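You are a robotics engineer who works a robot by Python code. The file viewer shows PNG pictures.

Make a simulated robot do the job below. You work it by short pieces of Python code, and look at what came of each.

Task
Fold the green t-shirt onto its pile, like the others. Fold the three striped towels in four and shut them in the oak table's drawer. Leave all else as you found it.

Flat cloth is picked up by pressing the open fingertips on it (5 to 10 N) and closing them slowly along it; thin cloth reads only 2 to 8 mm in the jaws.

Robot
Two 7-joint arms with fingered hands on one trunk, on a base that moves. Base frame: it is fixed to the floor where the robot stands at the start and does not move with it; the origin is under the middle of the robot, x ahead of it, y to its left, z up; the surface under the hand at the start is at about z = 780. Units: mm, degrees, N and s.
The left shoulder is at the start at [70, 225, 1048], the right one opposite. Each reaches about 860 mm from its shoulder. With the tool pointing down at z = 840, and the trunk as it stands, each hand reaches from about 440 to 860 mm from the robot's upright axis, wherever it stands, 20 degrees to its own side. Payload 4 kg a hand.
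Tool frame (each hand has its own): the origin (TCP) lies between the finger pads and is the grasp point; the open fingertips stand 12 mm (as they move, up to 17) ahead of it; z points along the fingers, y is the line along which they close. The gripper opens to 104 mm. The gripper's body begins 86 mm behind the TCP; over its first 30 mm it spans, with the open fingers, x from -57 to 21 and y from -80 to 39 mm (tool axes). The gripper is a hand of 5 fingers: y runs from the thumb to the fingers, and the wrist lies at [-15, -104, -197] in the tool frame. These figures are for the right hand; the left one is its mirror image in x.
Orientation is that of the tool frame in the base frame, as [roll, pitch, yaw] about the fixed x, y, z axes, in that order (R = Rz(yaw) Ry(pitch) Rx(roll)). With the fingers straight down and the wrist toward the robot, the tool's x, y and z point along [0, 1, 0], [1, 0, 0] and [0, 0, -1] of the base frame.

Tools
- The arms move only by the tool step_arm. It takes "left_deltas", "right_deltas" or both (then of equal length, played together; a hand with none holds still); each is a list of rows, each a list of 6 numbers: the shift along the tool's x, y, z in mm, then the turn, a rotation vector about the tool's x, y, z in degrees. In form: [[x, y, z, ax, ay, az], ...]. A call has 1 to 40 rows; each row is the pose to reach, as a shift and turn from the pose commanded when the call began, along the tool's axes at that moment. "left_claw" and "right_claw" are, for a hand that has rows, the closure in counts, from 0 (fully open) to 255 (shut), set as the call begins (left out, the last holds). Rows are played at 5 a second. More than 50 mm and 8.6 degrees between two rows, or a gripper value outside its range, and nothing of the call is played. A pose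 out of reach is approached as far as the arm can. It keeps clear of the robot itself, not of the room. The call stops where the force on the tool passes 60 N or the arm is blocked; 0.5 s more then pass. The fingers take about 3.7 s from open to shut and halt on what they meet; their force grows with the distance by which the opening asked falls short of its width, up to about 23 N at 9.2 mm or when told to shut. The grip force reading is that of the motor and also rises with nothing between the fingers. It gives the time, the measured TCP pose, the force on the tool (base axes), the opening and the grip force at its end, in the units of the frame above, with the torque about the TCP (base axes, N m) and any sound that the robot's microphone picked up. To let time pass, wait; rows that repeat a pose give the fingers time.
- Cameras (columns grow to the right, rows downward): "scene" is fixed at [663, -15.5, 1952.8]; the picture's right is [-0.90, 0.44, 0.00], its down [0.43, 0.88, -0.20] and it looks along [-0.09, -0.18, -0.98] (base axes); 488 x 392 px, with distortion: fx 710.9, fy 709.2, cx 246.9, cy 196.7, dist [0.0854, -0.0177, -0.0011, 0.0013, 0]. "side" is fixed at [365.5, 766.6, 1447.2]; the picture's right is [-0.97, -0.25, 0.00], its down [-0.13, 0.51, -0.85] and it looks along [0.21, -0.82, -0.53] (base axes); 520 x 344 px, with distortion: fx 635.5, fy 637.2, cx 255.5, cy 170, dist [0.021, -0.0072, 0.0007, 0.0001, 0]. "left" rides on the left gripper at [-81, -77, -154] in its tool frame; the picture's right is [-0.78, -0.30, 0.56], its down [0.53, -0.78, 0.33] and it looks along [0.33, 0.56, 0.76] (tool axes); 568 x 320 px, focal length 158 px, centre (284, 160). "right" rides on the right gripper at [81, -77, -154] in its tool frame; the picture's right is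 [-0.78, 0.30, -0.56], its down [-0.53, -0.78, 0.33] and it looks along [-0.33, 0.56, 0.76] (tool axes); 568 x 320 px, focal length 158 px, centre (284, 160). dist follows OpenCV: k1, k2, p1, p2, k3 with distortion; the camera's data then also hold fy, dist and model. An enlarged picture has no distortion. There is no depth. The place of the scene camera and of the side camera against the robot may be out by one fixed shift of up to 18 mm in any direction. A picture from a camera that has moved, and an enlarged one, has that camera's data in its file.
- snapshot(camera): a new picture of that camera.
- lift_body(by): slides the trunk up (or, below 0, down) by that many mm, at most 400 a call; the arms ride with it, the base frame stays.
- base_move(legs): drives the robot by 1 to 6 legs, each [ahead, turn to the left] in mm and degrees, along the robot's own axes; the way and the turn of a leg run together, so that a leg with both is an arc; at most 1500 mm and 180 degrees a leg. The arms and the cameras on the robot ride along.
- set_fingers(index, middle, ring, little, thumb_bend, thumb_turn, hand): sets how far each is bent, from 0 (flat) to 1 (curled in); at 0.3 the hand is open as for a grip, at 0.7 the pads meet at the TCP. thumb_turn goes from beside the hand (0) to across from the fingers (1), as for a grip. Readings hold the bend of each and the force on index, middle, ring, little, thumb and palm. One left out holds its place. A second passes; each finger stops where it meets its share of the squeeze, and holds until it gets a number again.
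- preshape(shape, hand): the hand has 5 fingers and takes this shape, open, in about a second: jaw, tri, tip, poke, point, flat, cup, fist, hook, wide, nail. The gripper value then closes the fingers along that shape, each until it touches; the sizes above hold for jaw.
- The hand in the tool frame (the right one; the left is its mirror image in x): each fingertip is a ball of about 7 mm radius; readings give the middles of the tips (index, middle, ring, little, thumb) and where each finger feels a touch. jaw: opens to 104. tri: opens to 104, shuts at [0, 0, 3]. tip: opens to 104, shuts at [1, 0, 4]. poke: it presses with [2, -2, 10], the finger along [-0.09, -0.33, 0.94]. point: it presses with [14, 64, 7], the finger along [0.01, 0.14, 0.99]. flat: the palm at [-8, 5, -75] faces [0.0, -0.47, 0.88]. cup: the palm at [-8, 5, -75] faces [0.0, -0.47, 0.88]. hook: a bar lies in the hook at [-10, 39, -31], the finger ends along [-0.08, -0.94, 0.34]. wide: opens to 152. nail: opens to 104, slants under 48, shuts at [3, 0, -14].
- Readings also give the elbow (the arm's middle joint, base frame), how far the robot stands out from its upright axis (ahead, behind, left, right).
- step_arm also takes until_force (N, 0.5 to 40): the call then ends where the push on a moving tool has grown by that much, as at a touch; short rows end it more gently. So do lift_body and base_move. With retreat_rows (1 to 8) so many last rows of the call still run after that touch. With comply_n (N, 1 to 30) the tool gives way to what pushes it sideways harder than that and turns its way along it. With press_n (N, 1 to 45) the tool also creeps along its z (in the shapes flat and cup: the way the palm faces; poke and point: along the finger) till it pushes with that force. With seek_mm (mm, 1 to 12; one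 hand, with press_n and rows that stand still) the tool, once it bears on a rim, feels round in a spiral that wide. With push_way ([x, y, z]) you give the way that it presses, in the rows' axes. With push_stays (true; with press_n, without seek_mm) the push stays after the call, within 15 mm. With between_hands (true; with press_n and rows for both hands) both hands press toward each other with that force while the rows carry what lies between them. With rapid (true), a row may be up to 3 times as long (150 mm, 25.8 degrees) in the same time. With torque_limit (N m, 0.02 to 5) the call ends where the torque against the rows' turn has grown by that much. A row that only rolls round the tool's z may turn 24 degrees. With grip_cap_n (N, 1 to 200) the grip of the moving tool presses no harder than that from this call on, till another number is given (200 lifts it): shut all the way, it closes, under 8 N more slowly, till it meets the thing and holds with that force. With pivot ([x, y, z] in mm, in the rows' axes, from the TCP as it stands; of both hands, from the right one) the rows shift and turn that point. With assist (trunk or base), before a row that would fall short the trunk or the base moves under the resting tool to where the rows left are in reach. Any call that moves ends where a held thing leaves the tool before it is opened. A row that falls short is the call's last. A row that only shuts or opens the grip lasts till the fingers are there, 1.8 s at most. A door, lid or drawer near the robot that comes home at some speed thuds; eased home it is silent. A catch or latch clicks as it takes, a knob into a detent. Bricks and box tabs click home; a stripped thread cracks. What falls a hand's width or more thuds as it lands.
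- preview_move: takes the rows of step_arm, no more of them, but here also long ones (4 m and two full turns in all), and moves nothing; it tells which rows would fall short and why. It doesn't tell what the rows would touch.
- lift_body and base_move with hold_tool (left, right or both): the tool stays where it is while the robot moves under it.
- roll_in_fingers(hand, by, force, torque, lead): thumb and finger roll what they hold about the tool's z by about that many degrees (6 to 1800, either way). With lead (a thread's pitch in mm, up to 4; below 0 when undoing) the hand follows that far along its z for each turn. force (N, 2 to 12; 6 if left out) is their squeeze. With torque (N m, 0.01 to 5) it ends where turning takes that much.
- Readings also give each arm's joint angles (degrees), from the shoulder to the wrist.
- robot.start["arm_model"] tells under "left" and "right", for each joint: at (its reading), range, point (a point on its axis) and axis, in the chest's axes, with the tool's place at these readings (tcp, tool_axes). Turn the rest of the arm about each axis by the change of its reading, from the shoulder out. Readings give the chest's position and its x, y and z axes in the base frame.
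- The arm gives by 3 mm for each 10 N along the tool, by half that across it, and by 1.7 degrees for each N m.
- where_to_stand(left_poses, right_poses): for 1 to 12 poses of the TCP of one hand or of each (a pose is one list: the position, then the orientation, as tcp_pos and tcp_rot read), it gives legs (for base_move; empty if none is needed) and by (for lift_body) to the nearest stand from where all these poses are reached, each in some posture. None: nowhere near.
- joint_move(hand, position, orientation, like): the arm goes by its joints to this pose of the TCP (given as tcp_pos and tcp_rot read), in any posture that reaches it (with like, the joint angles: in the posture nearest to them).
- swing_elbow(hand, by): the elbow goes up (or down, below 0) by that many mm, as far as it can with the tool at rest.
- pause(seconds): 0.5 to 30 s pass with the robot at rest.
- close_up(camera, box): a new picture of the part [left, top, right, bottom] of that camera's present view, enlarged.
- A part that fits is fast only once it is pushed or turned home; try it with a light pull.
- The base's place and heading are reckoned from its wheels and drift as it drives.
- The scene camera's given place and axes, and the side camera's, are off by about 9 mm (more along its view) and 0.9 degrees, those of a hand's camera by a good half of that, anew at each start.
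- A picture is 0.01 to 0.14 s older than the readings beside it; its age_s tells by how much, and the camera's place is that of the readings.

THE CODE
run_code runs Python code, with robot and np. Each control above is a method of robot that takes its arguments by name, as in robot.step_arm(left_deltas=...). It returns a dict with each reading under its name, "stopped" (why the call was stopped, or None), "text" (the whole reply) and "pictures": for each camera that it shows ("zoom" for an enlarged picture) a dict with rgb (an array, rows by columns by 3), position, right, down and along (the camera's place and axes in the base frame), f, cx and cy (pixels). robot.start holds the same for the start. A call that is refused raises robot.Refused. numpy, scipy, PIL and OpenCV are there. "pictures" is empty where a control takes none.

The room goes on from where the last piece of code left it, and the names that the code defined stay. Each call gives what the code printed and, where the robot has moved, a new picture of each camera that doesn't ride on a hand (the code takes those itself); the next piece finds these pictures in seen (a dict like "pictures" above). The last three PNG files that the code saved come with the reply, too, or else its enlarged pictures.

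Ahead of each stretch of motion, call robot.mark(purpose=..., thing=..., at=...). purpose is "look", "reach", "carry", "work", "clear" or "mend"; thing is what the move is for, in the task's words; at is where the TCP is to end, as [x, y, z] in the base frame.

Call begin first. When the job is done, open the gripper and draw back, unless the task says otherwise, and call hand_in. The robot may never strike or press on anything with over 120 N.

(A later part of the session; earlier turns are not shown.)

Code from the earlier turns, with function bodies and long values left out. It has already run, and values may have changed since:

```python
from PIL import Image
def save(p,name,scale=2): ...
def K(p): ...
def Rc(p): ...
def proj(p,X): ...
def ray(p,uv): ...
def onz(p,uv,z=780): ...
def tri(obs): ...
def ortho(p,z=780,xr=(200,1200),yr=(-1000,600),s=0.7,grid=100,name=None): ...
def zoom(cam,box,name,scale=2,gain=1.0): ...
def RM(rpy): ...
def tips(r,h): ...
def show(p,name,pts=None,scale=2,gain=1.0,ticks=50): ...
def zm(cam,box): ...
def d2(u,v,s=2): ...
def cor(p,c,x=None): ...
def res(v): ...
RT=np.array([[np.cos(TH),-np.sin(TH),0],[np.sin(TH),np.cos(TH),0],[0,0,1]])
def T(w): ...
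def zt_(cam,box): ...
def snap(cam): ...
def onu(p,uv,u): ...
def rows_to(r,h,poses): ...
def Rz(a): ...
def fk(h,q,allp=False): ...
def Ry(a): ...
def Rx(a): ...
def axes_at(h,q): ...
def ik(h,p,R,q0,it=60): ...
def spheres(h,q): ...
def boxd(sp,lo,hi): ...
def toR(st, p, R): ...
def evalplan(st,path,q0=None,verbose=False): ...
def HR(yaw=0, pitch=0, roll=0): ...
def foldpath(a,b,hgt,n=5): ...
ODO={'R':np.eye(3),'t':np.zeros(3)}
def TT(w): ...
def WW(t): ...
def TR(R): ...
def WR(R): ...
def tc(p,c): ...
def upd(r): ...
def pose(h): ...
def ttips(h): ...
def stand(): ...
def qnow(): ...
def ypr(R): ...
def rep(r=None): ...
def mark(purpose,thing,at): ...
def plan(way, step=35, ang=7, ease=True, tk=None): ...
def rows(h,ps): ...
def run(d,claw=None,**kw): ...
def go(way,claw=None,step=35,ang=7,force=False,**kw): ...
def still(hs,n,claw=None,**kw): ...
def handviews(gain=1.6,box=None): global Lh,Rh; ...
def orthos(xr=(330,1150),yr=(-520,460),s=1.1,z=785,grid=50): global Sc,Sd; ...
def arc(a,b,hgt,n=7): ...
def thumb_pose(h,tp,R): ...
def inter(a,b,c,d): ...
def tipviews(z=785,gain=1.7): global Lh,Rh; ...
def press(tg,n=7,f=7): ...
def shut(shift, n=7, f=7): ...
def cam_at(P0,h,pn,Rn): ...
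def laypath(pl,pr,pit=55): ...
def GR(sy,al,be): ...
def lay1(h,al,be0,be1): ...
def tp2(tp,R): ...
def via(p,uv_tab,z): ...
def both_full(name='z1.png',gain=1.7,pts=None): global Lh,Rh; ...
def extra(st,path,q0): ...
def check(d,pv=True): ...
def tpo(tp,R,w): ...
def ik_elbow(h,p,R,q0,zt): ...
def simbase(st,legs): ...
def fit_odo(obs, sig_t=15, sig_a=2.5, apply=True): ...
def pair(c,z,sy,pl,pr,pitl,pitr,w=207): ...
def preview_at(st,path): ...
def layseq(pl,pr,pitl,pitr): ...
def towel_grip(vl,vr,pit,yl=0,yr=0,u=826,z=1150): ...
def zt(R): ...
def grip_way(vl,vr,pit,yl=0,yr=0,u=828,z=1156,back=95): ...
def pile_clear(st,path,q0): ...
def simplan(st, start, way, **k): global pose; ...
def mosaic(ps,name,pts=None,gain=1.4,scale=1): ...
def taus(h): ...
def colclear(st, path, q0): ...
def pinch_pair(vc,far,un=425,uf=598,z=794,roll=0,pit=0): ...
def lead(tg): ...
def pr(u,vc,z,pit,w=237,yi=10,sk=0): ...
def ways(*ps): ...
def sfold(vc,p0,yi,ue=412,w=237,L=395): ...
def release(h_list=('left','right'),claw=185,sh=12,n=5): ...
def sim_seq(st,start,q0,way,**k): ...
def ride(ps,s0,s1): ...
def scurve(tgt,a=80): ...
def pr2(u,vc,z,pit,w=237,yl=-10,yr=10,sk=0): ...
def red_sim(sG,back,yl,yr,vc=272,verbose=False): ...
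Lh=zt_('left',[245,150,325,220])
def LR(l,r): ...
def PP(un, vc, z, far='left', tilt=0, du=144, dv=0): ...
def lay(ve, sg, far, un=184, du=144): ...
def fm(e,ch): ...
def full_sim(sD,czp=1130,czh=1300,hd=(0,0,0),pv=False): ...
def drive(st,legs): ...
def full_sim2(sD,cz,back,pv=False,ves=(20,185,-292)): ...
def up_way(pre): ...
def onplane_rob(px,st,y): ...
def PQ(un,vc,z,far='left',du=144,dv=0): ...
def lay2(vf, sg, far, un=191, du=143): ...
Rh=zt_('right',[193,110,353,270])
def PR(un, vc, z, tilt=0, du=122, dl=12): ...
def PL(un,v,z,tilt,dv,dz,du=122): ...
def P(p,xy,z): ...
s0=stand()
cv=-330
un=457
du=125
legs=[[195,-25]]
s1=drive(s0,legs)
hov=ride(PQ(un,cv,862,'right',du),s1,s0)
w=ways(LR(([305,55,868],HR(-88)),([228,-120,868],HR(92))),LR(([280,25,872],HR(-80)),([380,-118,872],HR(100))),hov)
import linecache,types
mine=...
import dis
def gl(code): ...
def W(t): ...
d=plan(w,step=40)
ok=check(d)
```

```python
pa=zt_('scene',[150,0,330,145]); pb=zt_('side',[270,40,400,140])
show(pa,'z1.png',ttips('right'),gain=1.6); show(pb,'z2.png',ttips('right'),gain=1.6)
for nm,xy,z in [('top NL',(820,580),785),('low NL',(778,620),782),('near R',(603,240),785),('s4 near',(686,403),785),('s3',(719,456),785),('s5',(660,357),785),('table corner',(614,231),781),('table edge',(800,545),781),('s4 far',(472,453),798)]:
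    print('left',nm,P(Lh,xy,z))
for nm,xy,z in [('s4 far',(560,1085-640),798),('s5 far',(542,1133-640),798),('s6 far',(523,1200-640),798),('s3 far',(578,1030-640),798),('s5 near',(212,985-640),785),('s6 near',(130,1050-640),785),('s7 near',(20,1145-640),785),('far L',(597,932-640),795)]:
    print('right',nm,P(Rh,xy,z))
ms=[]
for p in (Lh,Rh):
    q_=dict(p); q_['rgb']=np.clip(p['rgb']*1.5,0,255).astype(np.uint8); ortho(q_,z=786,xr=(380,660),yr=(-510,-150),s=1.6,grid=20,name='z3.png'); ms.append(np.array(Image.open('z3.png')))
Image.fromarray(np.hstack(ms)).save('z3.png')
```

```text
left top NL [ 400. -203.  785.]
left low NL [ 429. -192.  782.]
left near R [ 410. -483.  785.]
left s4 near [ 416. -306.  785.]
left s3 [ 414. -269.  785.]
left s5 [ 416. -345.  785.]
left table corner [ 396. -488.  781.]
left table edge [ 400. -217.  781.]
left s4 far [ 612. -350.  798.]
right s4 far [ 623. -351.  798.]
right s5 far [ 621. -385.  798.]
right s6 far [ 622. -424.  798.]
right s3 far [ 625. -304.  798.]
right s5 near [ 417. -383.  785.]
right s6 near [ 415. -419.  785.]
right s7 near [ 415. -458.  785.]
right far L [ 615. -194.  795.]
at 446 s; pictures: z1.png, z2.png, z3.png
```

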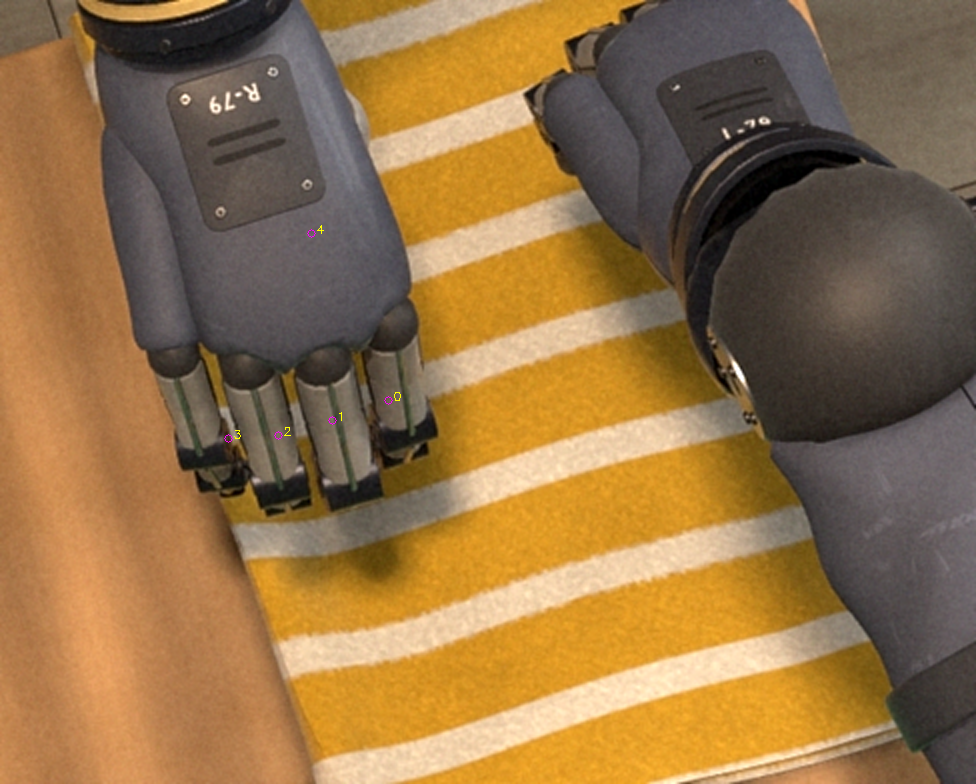

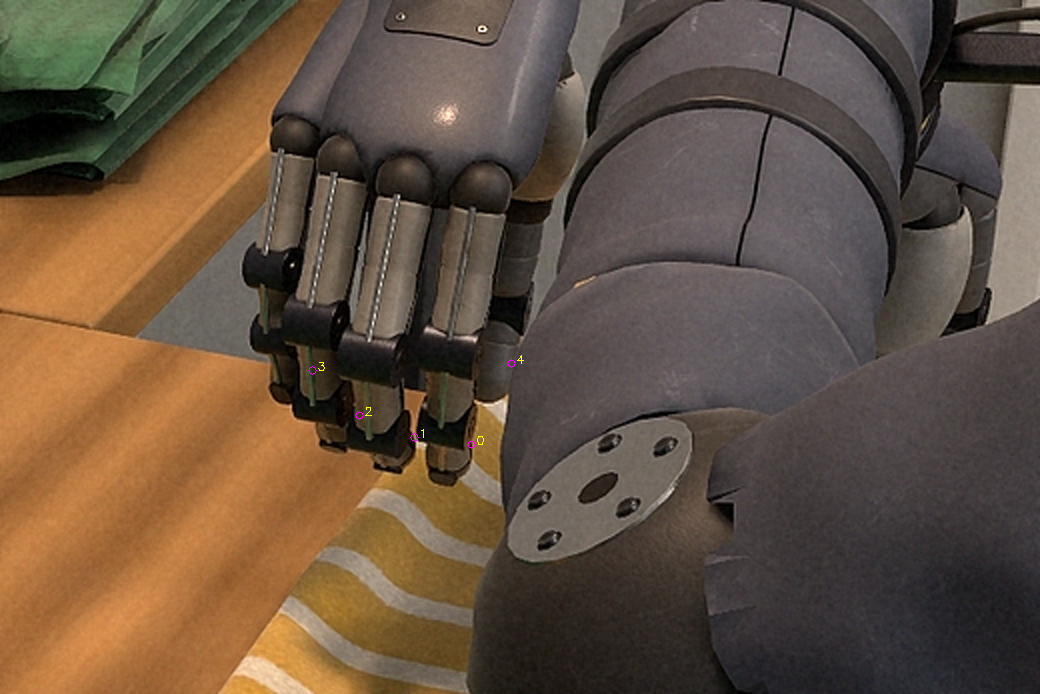

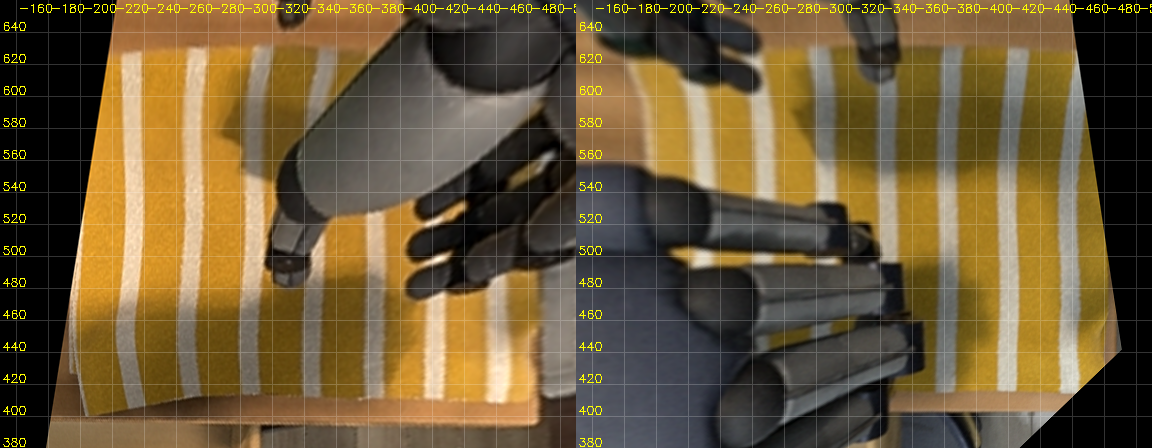

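```python
ODO['t']=ODO['t']+[3,10,0]
tg=PQ(456,-330,797,'right',126)
mark('reach','yellow striped towel',[456,-330,797])
r=go({h:[tg[h]] for h in tg},claw=150,step=25)
if not r['stopped']:
    mark('work','yellow striped towel',[456,-330,790])
    r=press(tg,n=5,f=7)
    tipviews()
```

```text
rows 3 err,jm,aa,body,towel,wall,table [  0.   32.6  41.5 134.7 311.4 445.3  48.4] chimney [347. 348. 348.] Lelbow end [392.5  79.  998.5]
['every row is in reach']
t 447.5 stopped None stand [  14.1 -102.   -12.8 1202.2]
left [ 455.8 -329.   797. ] [-90.    1.2   0.2] F [-0.6, -0.9, 0.7] w 43.0 g 0.1 ff [0.0, 0.0, 0.0, 0.0, 0.1, 0.0] elb [390.7  79.6 997. ]
right [ 581.4 -328.9  797.7] [89.9  1.4  0.2] F [-3.0, 0.1, 1.0] w 38.8 g 0.1 ff [0.0, 0.1, 0.0, 0.1, 0.0, 0.1] elb [ 301.3 -483.6 1078. ]
t 449.0 stopped None stand [  12.6 -101.2  -12.8 1202.2]
left [ 455.2 -330.5  793.4] [-89.9   1.    0. ] F [-0.3, -0.8, 8.6] w 42.6 g 0.0 ff [0.0, 0.1, 0.1, 0.0, 0.0, 0.0] elb [390.2  76.4 996. ]
right [ 582.  -329.8  793.2] [89.9  0.9 -0.5] F [-1.9, -0.2, 4.8] w 43.8 g 0.0 ff [0.0, 0.1, 0.0, 0.1, 0.0, 0.0] elb [ 302.  -481.4 1076. ]
at 449 s; pictures: scene, side, z1.png, z2.png
```

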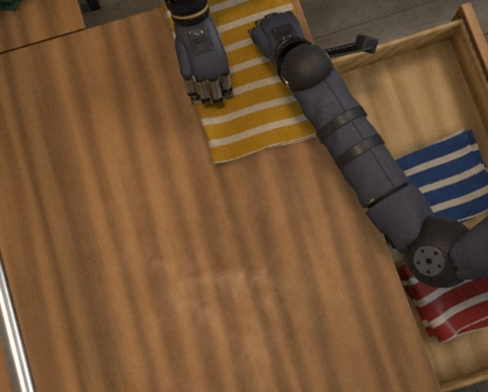

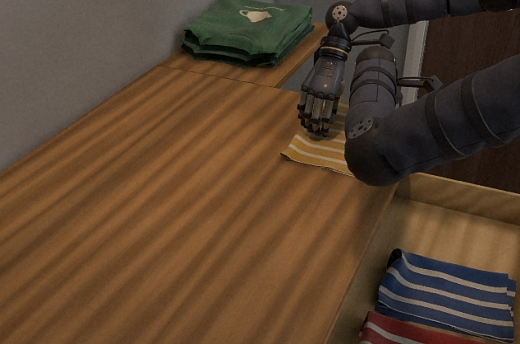

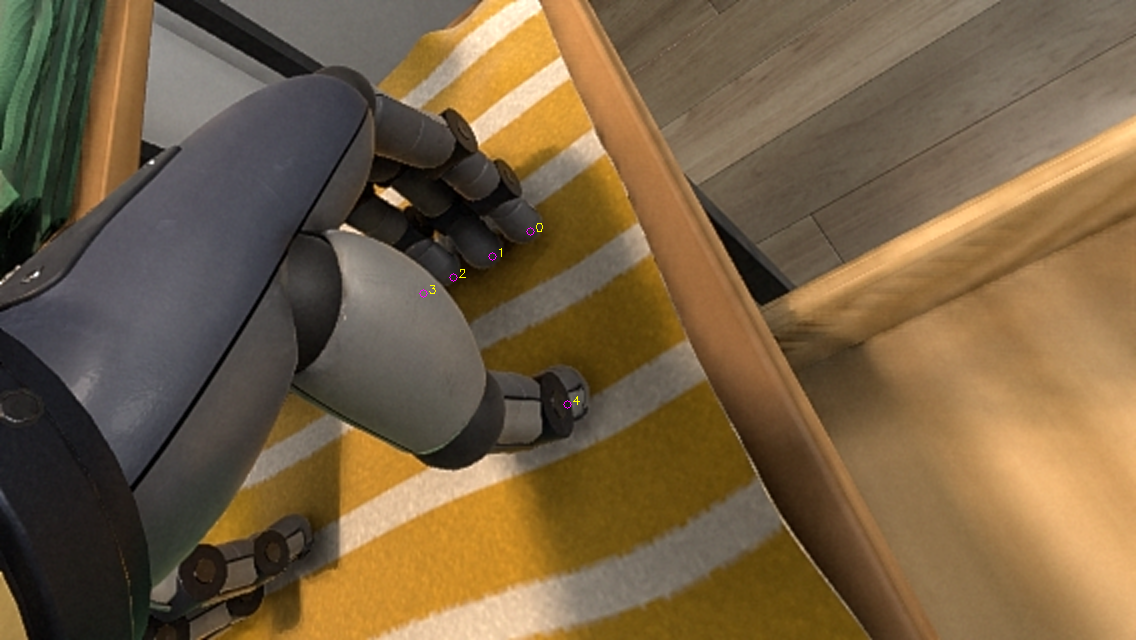

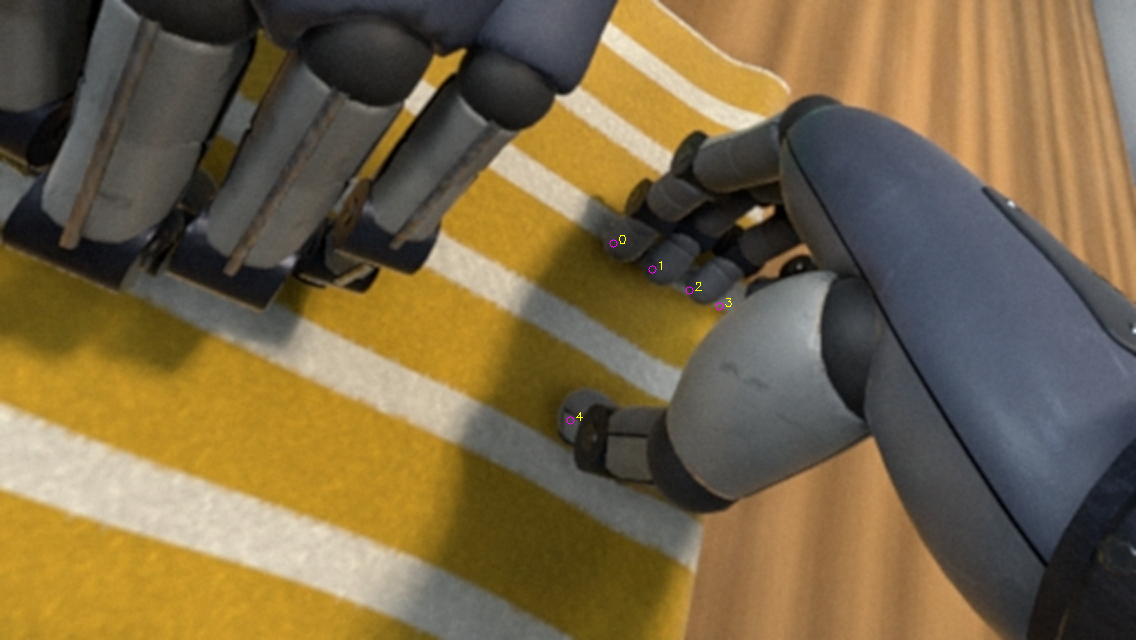

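```python
r=shut({'left':0,'right':0},n=9,f=7.5)
tipviews()
```

```text
t 453.0 stopped None stand [  12.5 -101.6  -12.8 1202.2]
left [ 455.8 -331.2  793.2] [-90.    1.4   0. ] F [1.8, -0.4, 7.7] w 0.0 g 22.8 ff [0.0, 0.0, 0.0, 0.0, 0.0, 0.0] elb [389.   77.3 996. ]
right [ 582.2 -330.8  793.2] [89.9  1.1 -0.5] F [-3.9, 0.7, 8.0] w 0.0 g 22.9 ff [0.0, 0.2, 0.0, 0.0, 0.0, 0.1] elb [ 302.  -481.4 1076. ]
at 453 s; pictures: scene, side, z1.png, z2.png
```

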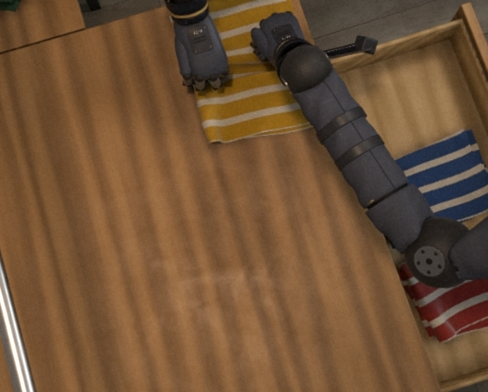

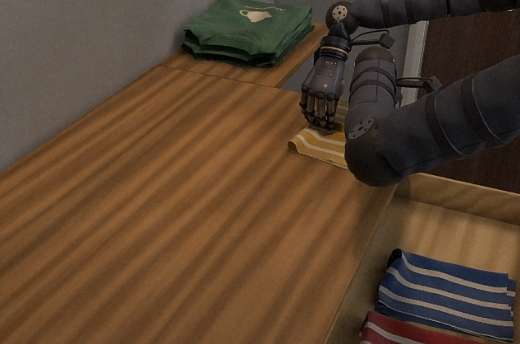

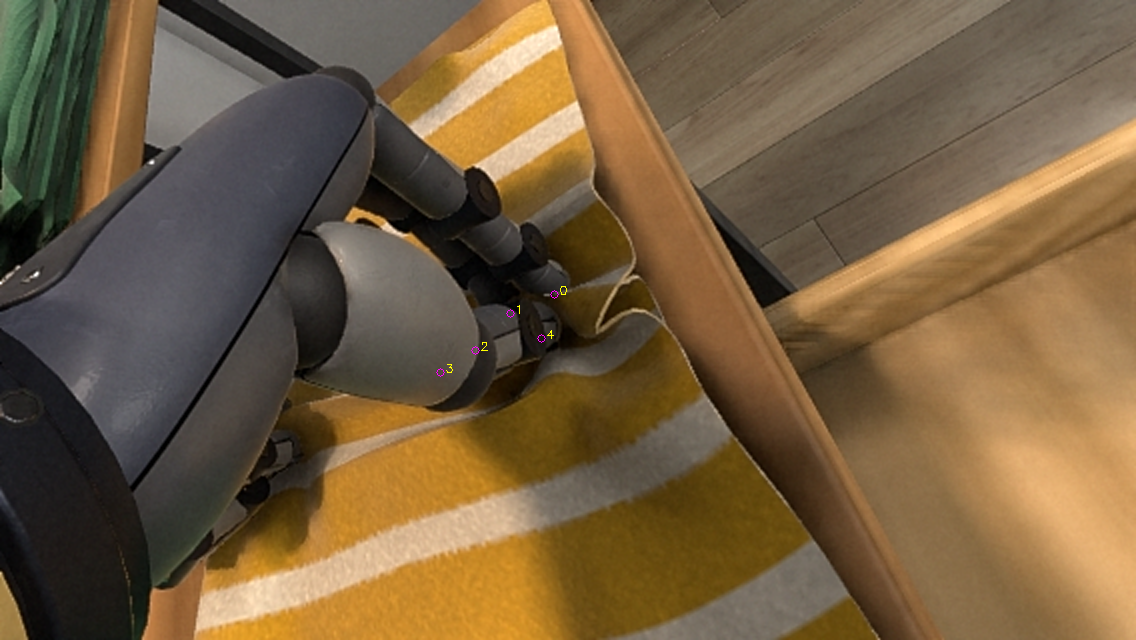

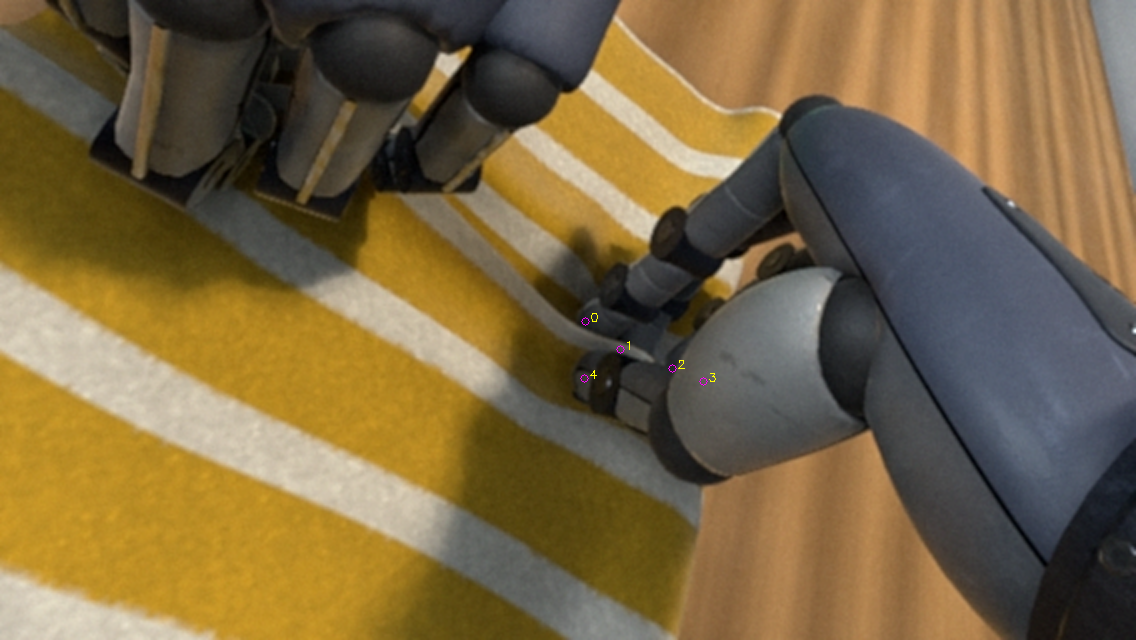

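```python
rep()
pa=zt_('scene',[180,50,360,180]); pb=zt_('side',[270,110,420,200]); pc=zt_('left',[250,100,450,320])
show(pa,'z1.png',gain=1.6); show(pb,'z2.png',gain=1.6); show(pc,'z3.png',gain=1.7)
```

```text
t 453.0 stopped None stand [  12.5 -101.6  -12.8 1202.2]
left [ 455.8 -331.2  793.2] [-90.    1.4   0. ] F [1.8, -0.4, 7.7] w 0.0 g 22.8 ff [0.0, 0.0, 0.0, 0.0, 0.0, 0.0] elb [389.   77.3 996. ]
right [ 582.2 -330.8  793.2] [89.9  1.1 -0.5] F [-3.9, 0.7, 8.0] w 0.0 g 22.9 ff [0.0, 0.2, 0.0, 0.0, 0.0, 0.1] elb [ 302.  -481.4 1076. ]
at 453 s; pictures: z1.png, z2.png, z3.png
```

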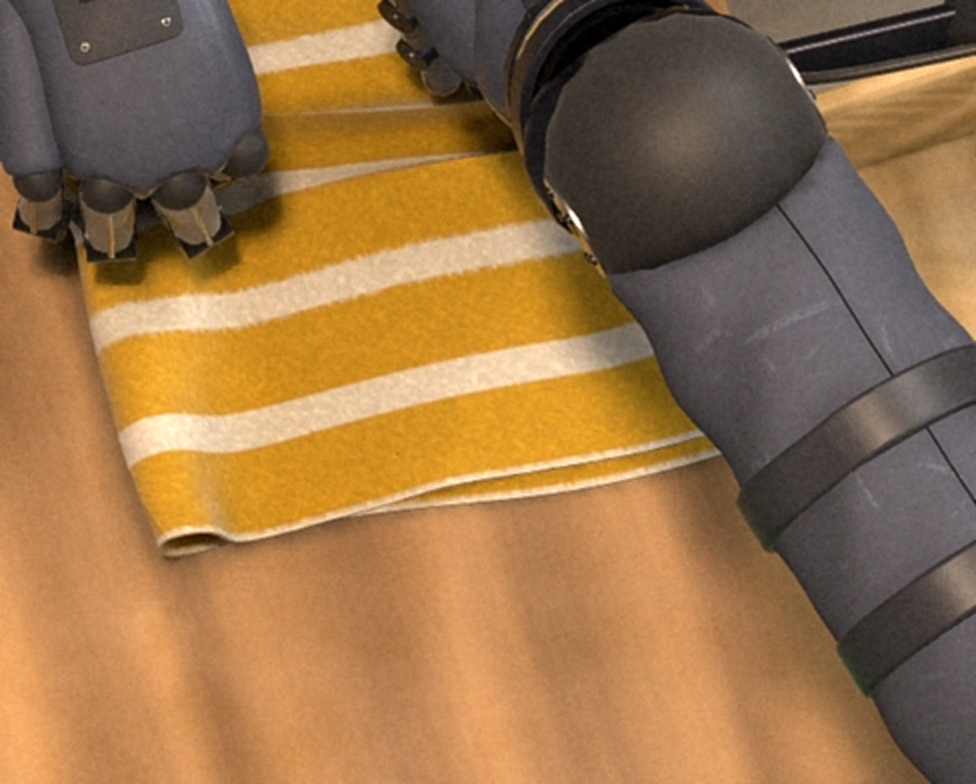

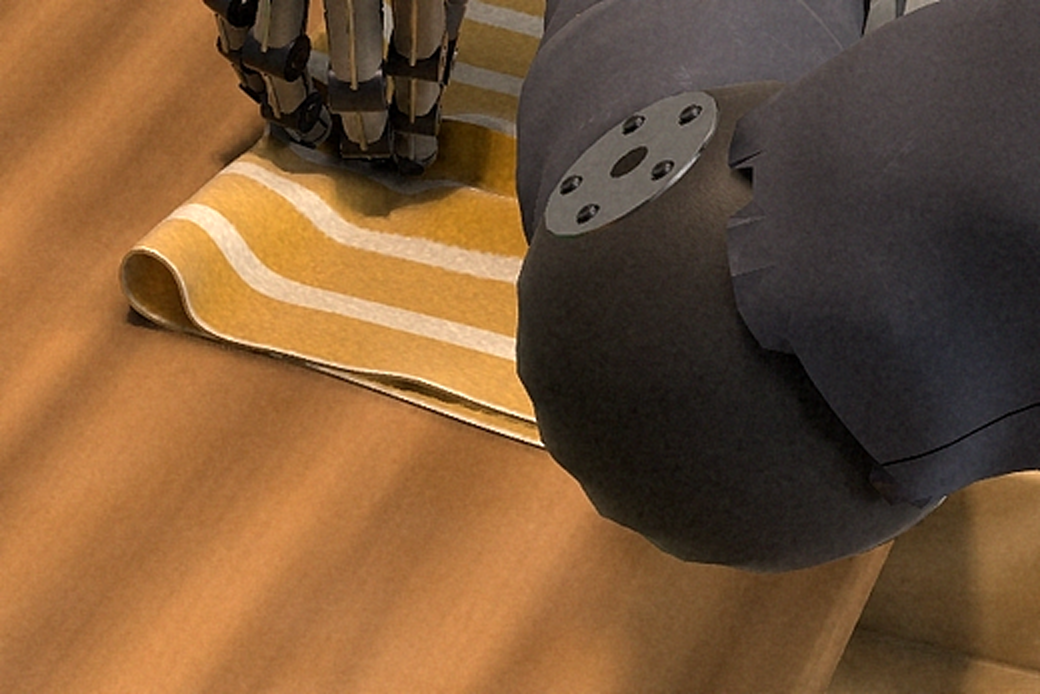

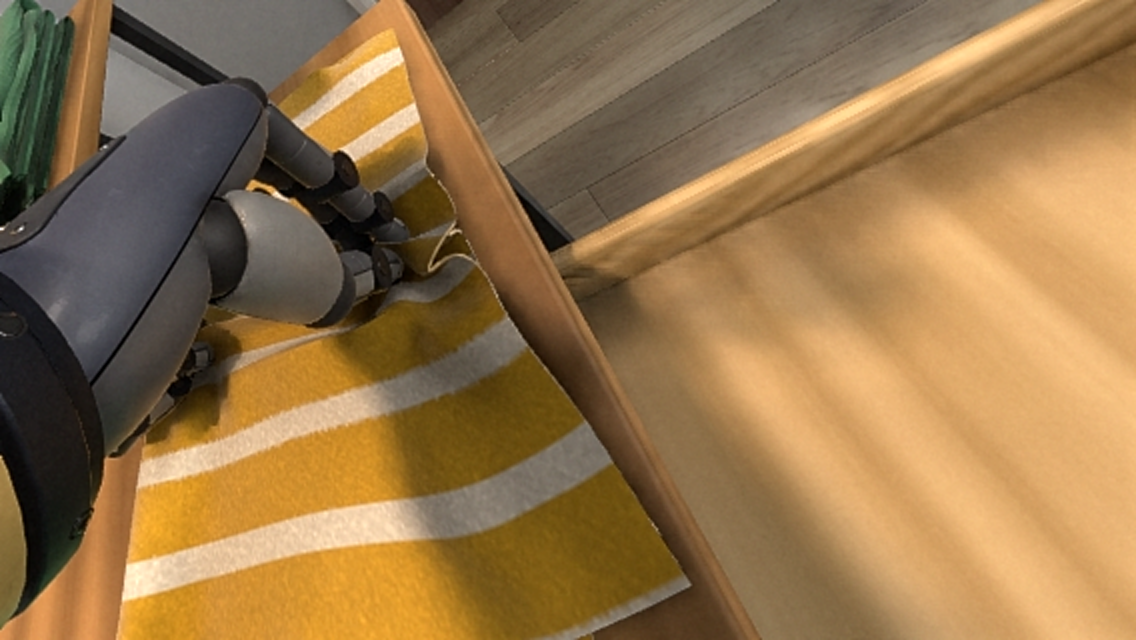

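```python
mark('work','yellow striped towel',[456,-330,962])
tg=PQ(456,-330,842,'right',127)
r=go({h:[tg[h]] for h in tg},step=20)
pa=zt_('left',[230,90,430,310]); pb=zt_('side',[270,80,420,190]); pc=zt_('right',[150,90,350,310])
show(pa,'z1.png',gain=1.8); show(pb,'z2.png',gain=1.6); show(pc,'z3.png',gain=1.7)
```

```text
rows 3 err,jm,aa,body,towel,wall,table [  0.   32.4  41.6 135.4 310.9 447.   59.7] chimney [347. 347. 347.] Lelbow end [ 401.6   80.5 1014.3]
['every row is in reach']
t 454.1 stopped None stand [  14.5 -102.5  -12.8 1202.1]
left [ 456.3 -329.4  837.9] [-89.9   1.1  -0.2] F [-0.6, 0.5, -1.1] w 0.0 g 22.7 ff [0.0, 0.0, 0.0, 0.0, 0.1, 0.1] elb [ 401.5   81.4 1011. ]
right [ 582.5 -329.1  837.2] [90.4  1.2  0.3] F [-3.4, 0.4, -1.7] w 0.0 g 23.2 ff [0.0, 0.0, 0.1, 0.0, 0.1, 0.1] elb [ 300.7 -497.9 1094. ]
at 454 s; pictures: scene, side, z1.png, z2.png, z3.png
```

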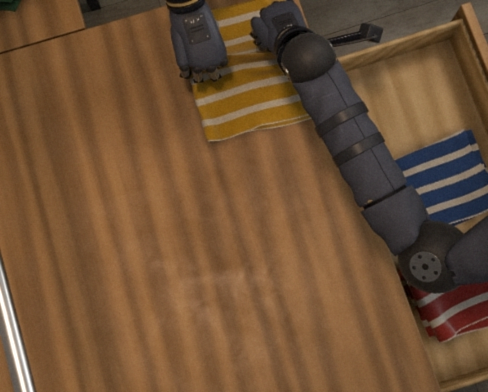

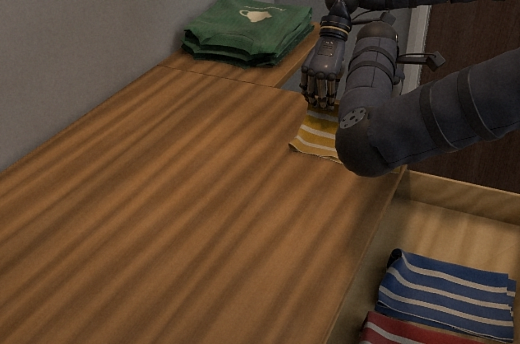

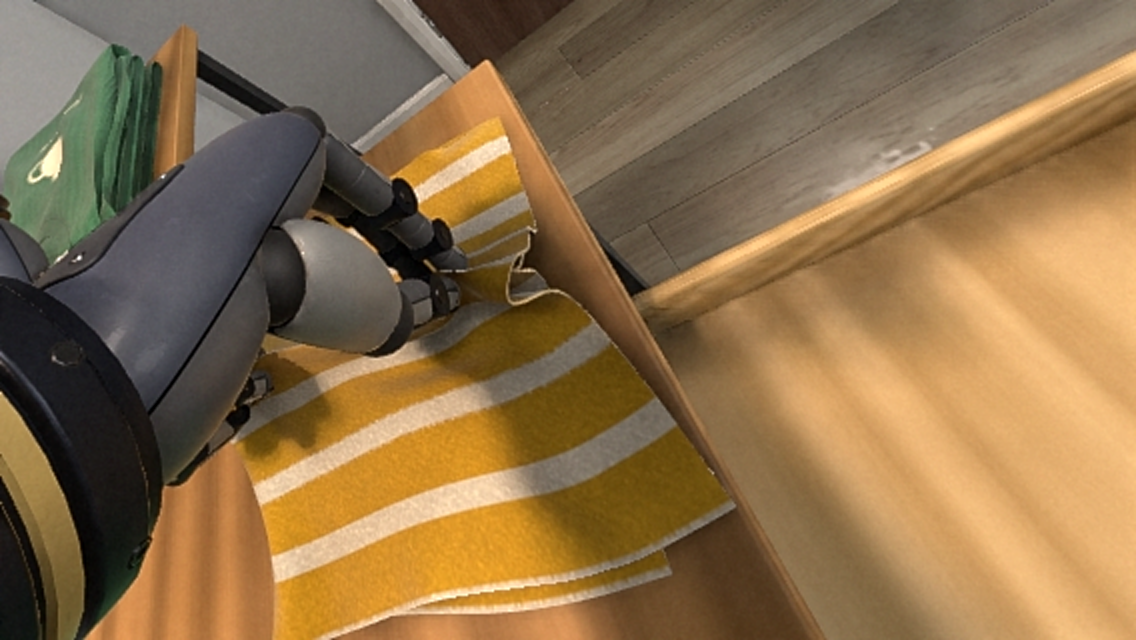

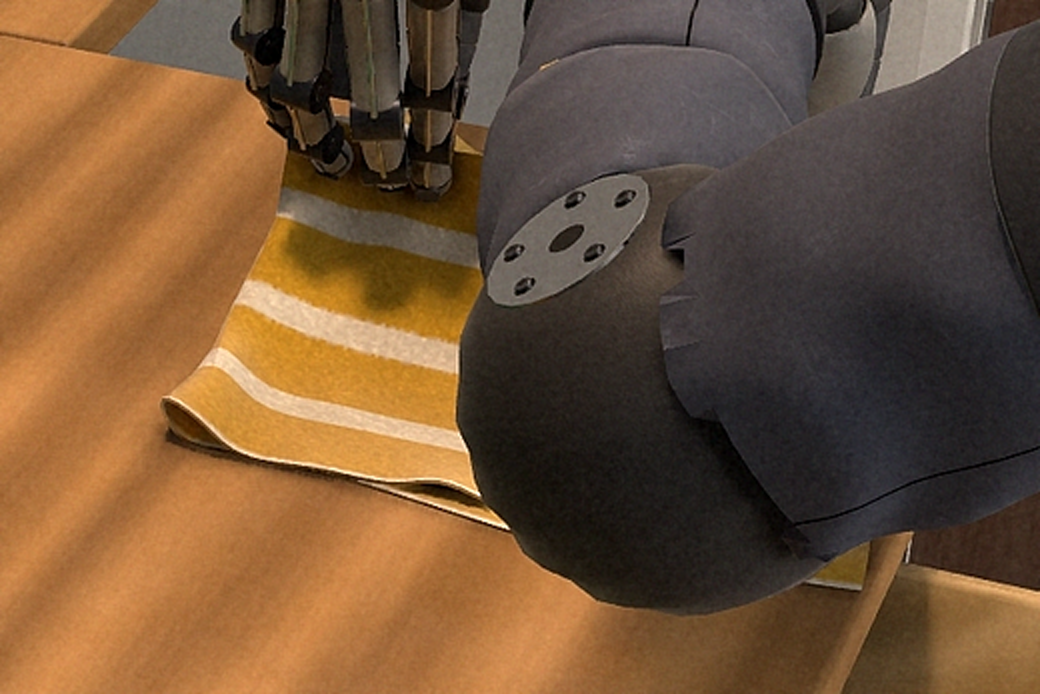

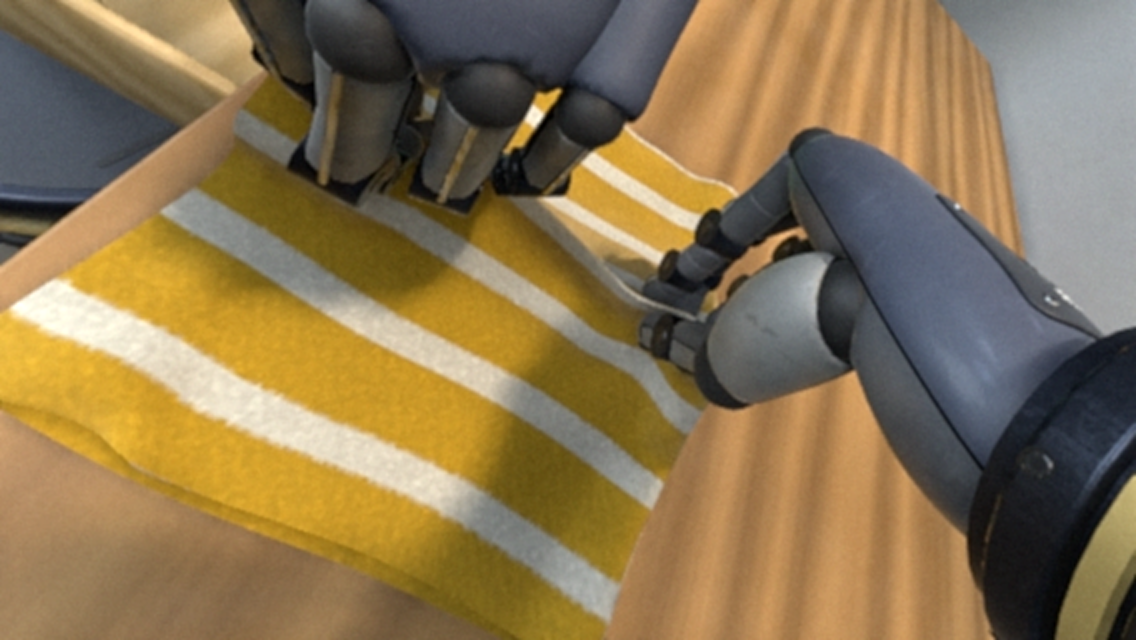

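```python
tg=PQ(456,-330,958,'right',127)
r=go({h:[tg[h]] for h in tg},step=22)
both_full()
pb=zt_('side',[270,30,450,180]); show(pb,'z2.png',gain=1.6)
```

```text
rows 7 err,jm,aa,body,towel,wall,table [  0.   33.1  42.6 142.8 230.8 445.8 102.4] chimney [348. 348. 349. 349. 350. 350. 351.] Lelbow end [ 432.6   74.3 1066.2]
['every row is in reach']
t 455.9 stopped None stand [  14.2 -102.1  -12.8 1201.3]
left [ 455.4 -330.   958.4] [-90.    1.2  -0.2] F [3.1, -1.2, 0.0] w 0.0 g 22.7 ff [0.0, 0.1, 0.0, 0.1, 0.0, 0.0] elb [ 429.5   72.  1060. ]
right [ 582.6 -329.7  958.2] [89.8  1.2  0.3] F [-3.5, 0.3, -3.0] w 0.0 g 23.1 ff [0.1, 0.0, 0.0, 0.0, 0.0, 0.0] elb [ 300.3 -525.3 1152. ]
at 458 s; pictures: scene, side, z1.png, z2.png
```

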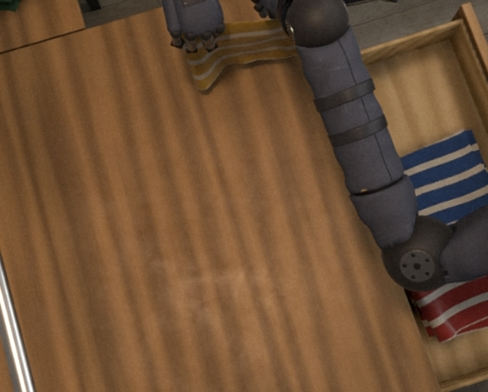

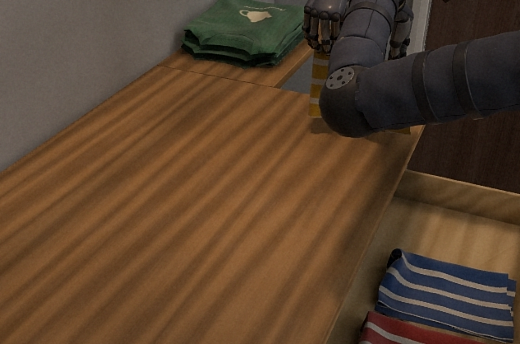

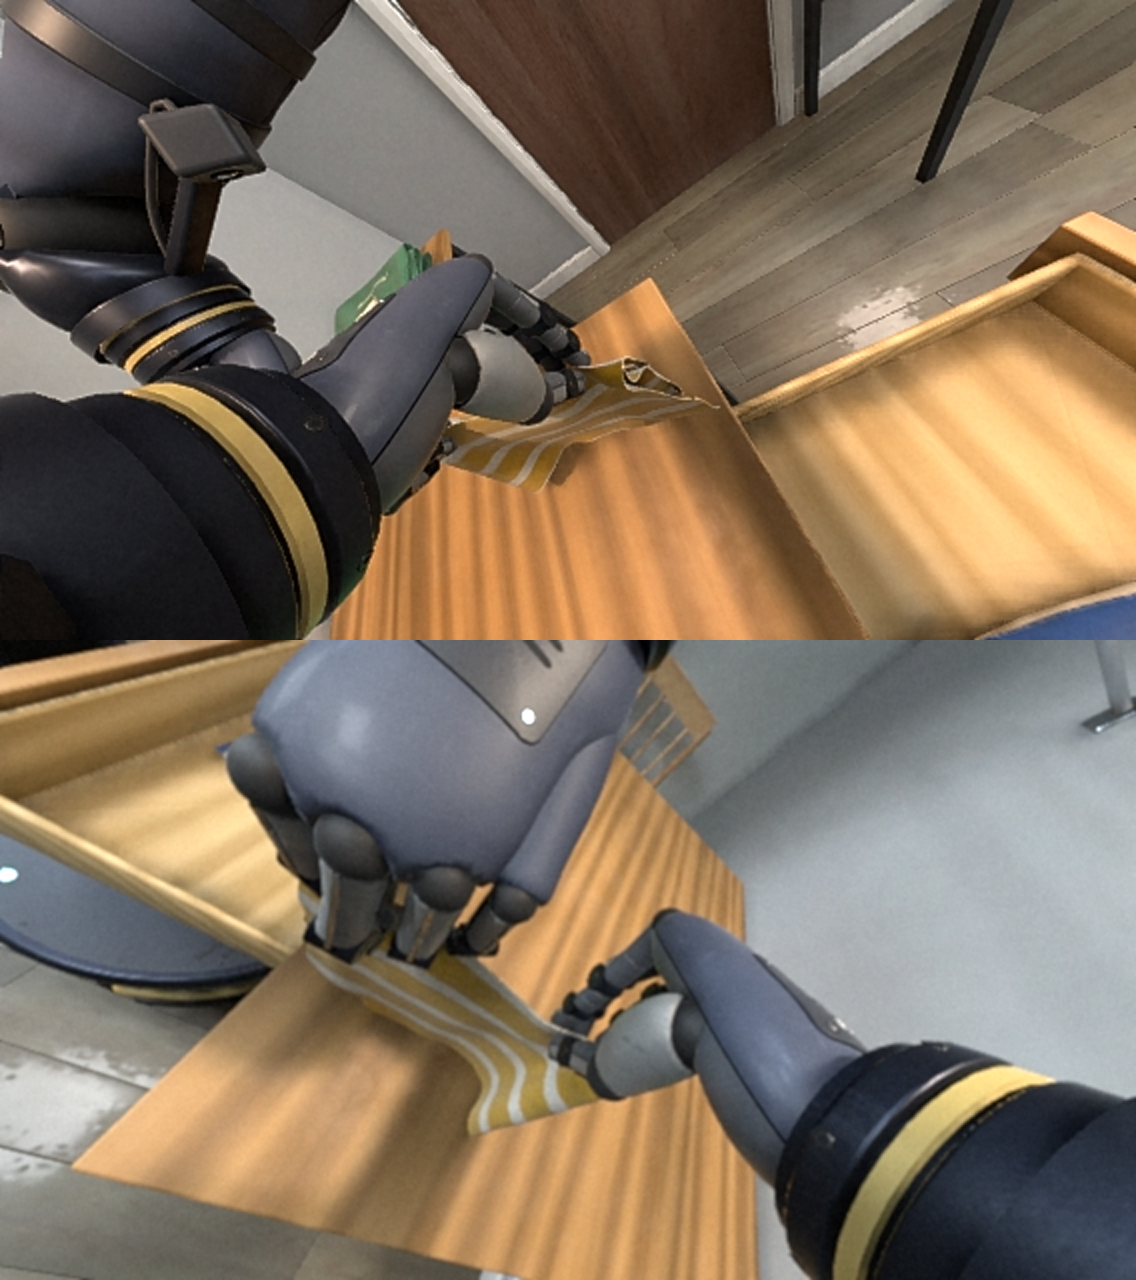

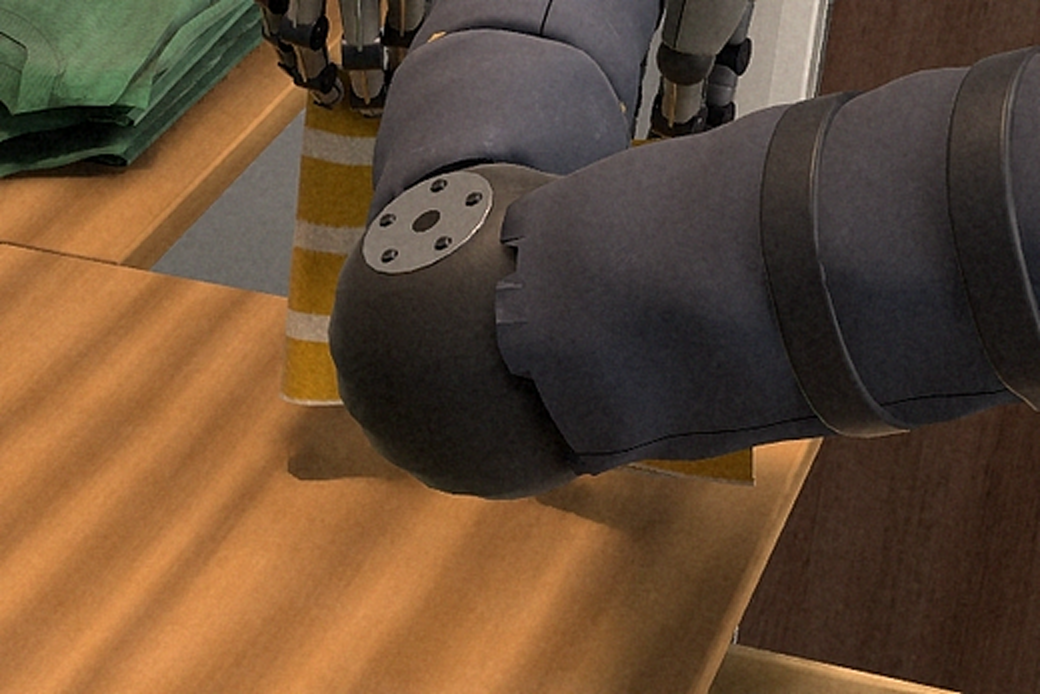

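```python
pa=zt_('scene',[160,0,320,128]); show(pa,'z1.png',gain=2.0)
pc=zt_('right',[130,130,320,260]); show(pc,'z2.png',gain=1.8)
pd=zt_('left',[210,160,380,260]); show(pd,'z3.png',gain=1.8)
```

```text
at 458 s; pictures: z1.png, z2.png, z3.png
```

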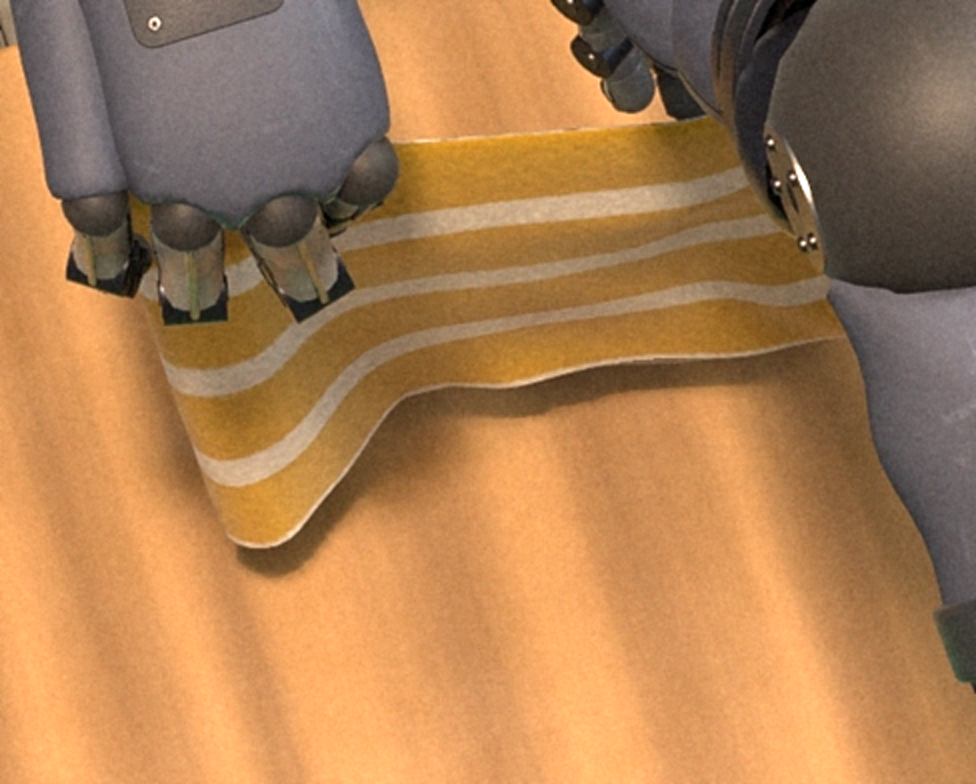

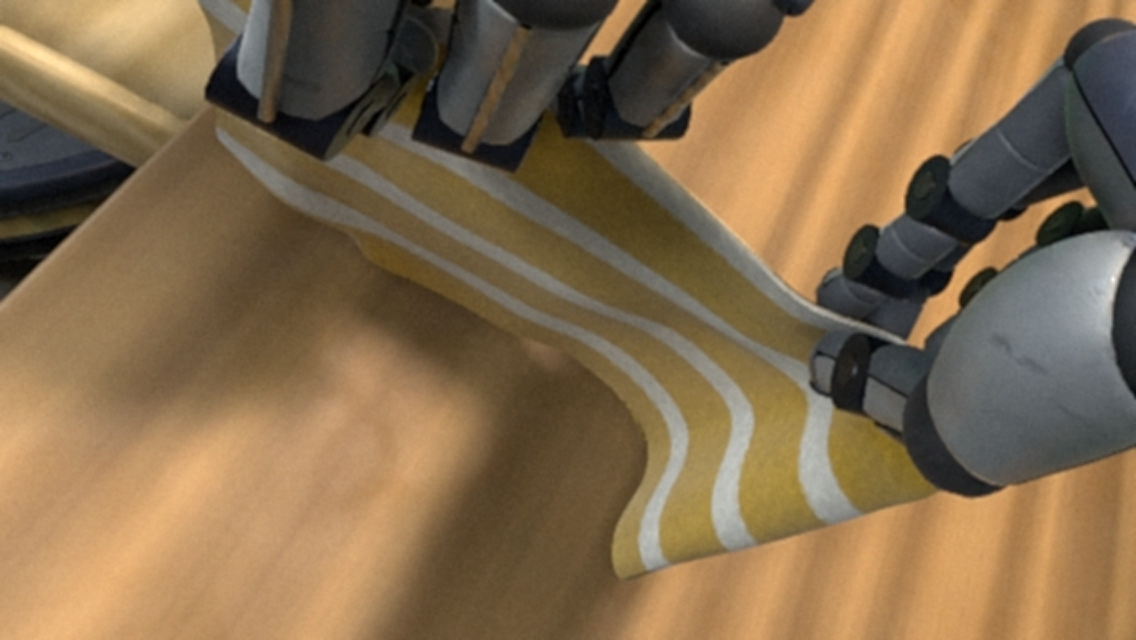

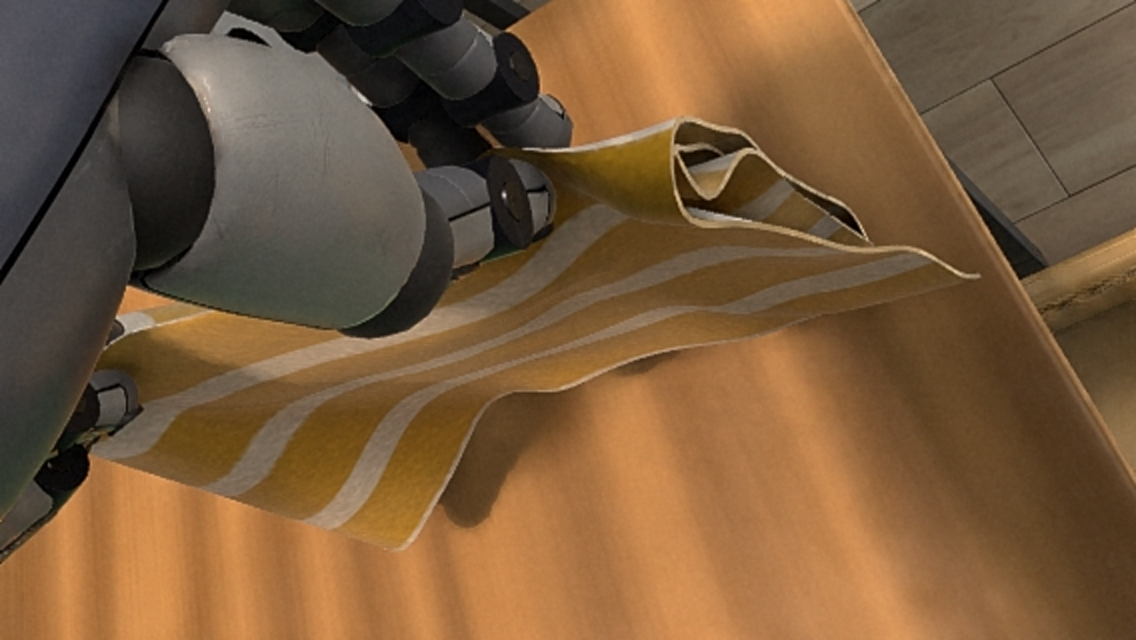

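```python
X,e_=tri([(pa,d2(240,542)),(pb,d2(285,402)),(pd,d2(395,548))]); print('far-left bottom',X,e_)
X2,e_=tri([(pb,d2(752,483)),(pd,d2(978,275))]); print('near-left bottom',X2,e_)
X3,e_=tri([(pa,d2(410,395)),(pd,d2(497,400))]); print('knee',X3,e_)
for z in (820,830,840): print(z,'far-right bottom',P(pc,(622,578),z),'right knee',P(pc,(590,372),z),'right mid',P(pc,(365,258),z),'near',P(pd,(872,243),z))
```

```text
far-left bottom [ 614.3 -308.   814.9] [1.264124345738914, 2.459996896958012, 2.7388538475721704]
near-left bottom [ 404.5 -304.3  826.6] [1.3857405247422077, 1.385740524742136]
knee [ 558.8 -335.6  811.8] [0.8517701291462696, 0.8517701291463426]
820 far-right bottom [ 602. -395.  820.] right knee [ 560. -340.  820.] right mid [ 478. -339.  820.] near [ 424. -325.  820.]
830 far-right bottom [ 599. -396.  830.] right knee [ 558. -343.  830.] right mid [ 478. -342.  830.] near [ 422. -322.  830.]
840 far-right bottom [ 595. -396.  840.] right knee [ 556. -345.  840.] right mid [ 479. -344.  840.] near [ 421. -320.  840.]
at 458 s; pictures: none, as the robot has not moved
```

```python
mark('carry','yellow striped towel',[200,-150,709])
r=upd(robot.base_move(legs=[[-192,0]])); rep(r)
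both_full()
pa=zt_('scene',[300,0,488,150]); show(pa,'z2.png',np.vstack([ttips('right'),ttips('left')]),gain=1.8)
pb=zt_('side',[380,40,520,220]); show(pb,'z3.png',np.vstack([ttips('right'),ttips('left')]),gain=1.8)
```

```text
t 459.8 stopped None stand [-164.8  -60.3  -12.7 1201.2]
left [ 276.8 -286.8  956. ] [-89.9   1.2   0. ] F [0.6, -0.4, 0.5] w 0.0 g 23.2 ff [0.0, 0.1, 0.0, 0.0, 0.0, 0.0] elb [ 247.3  116.9 1060. ]
right [ 403.7 -286.5  956. ] [89.9  1.1  0. ] F [-5.0, 0.5, -1.9] w 0.0 g 22.4 ff [0.1, 0.1, 0.0, 0.1, 0.0, 0.0] elb [ 117.5 -482.5 1152. ]
at 462 s; pictures: scene, side, z1.png, z2.png, z3.png
```

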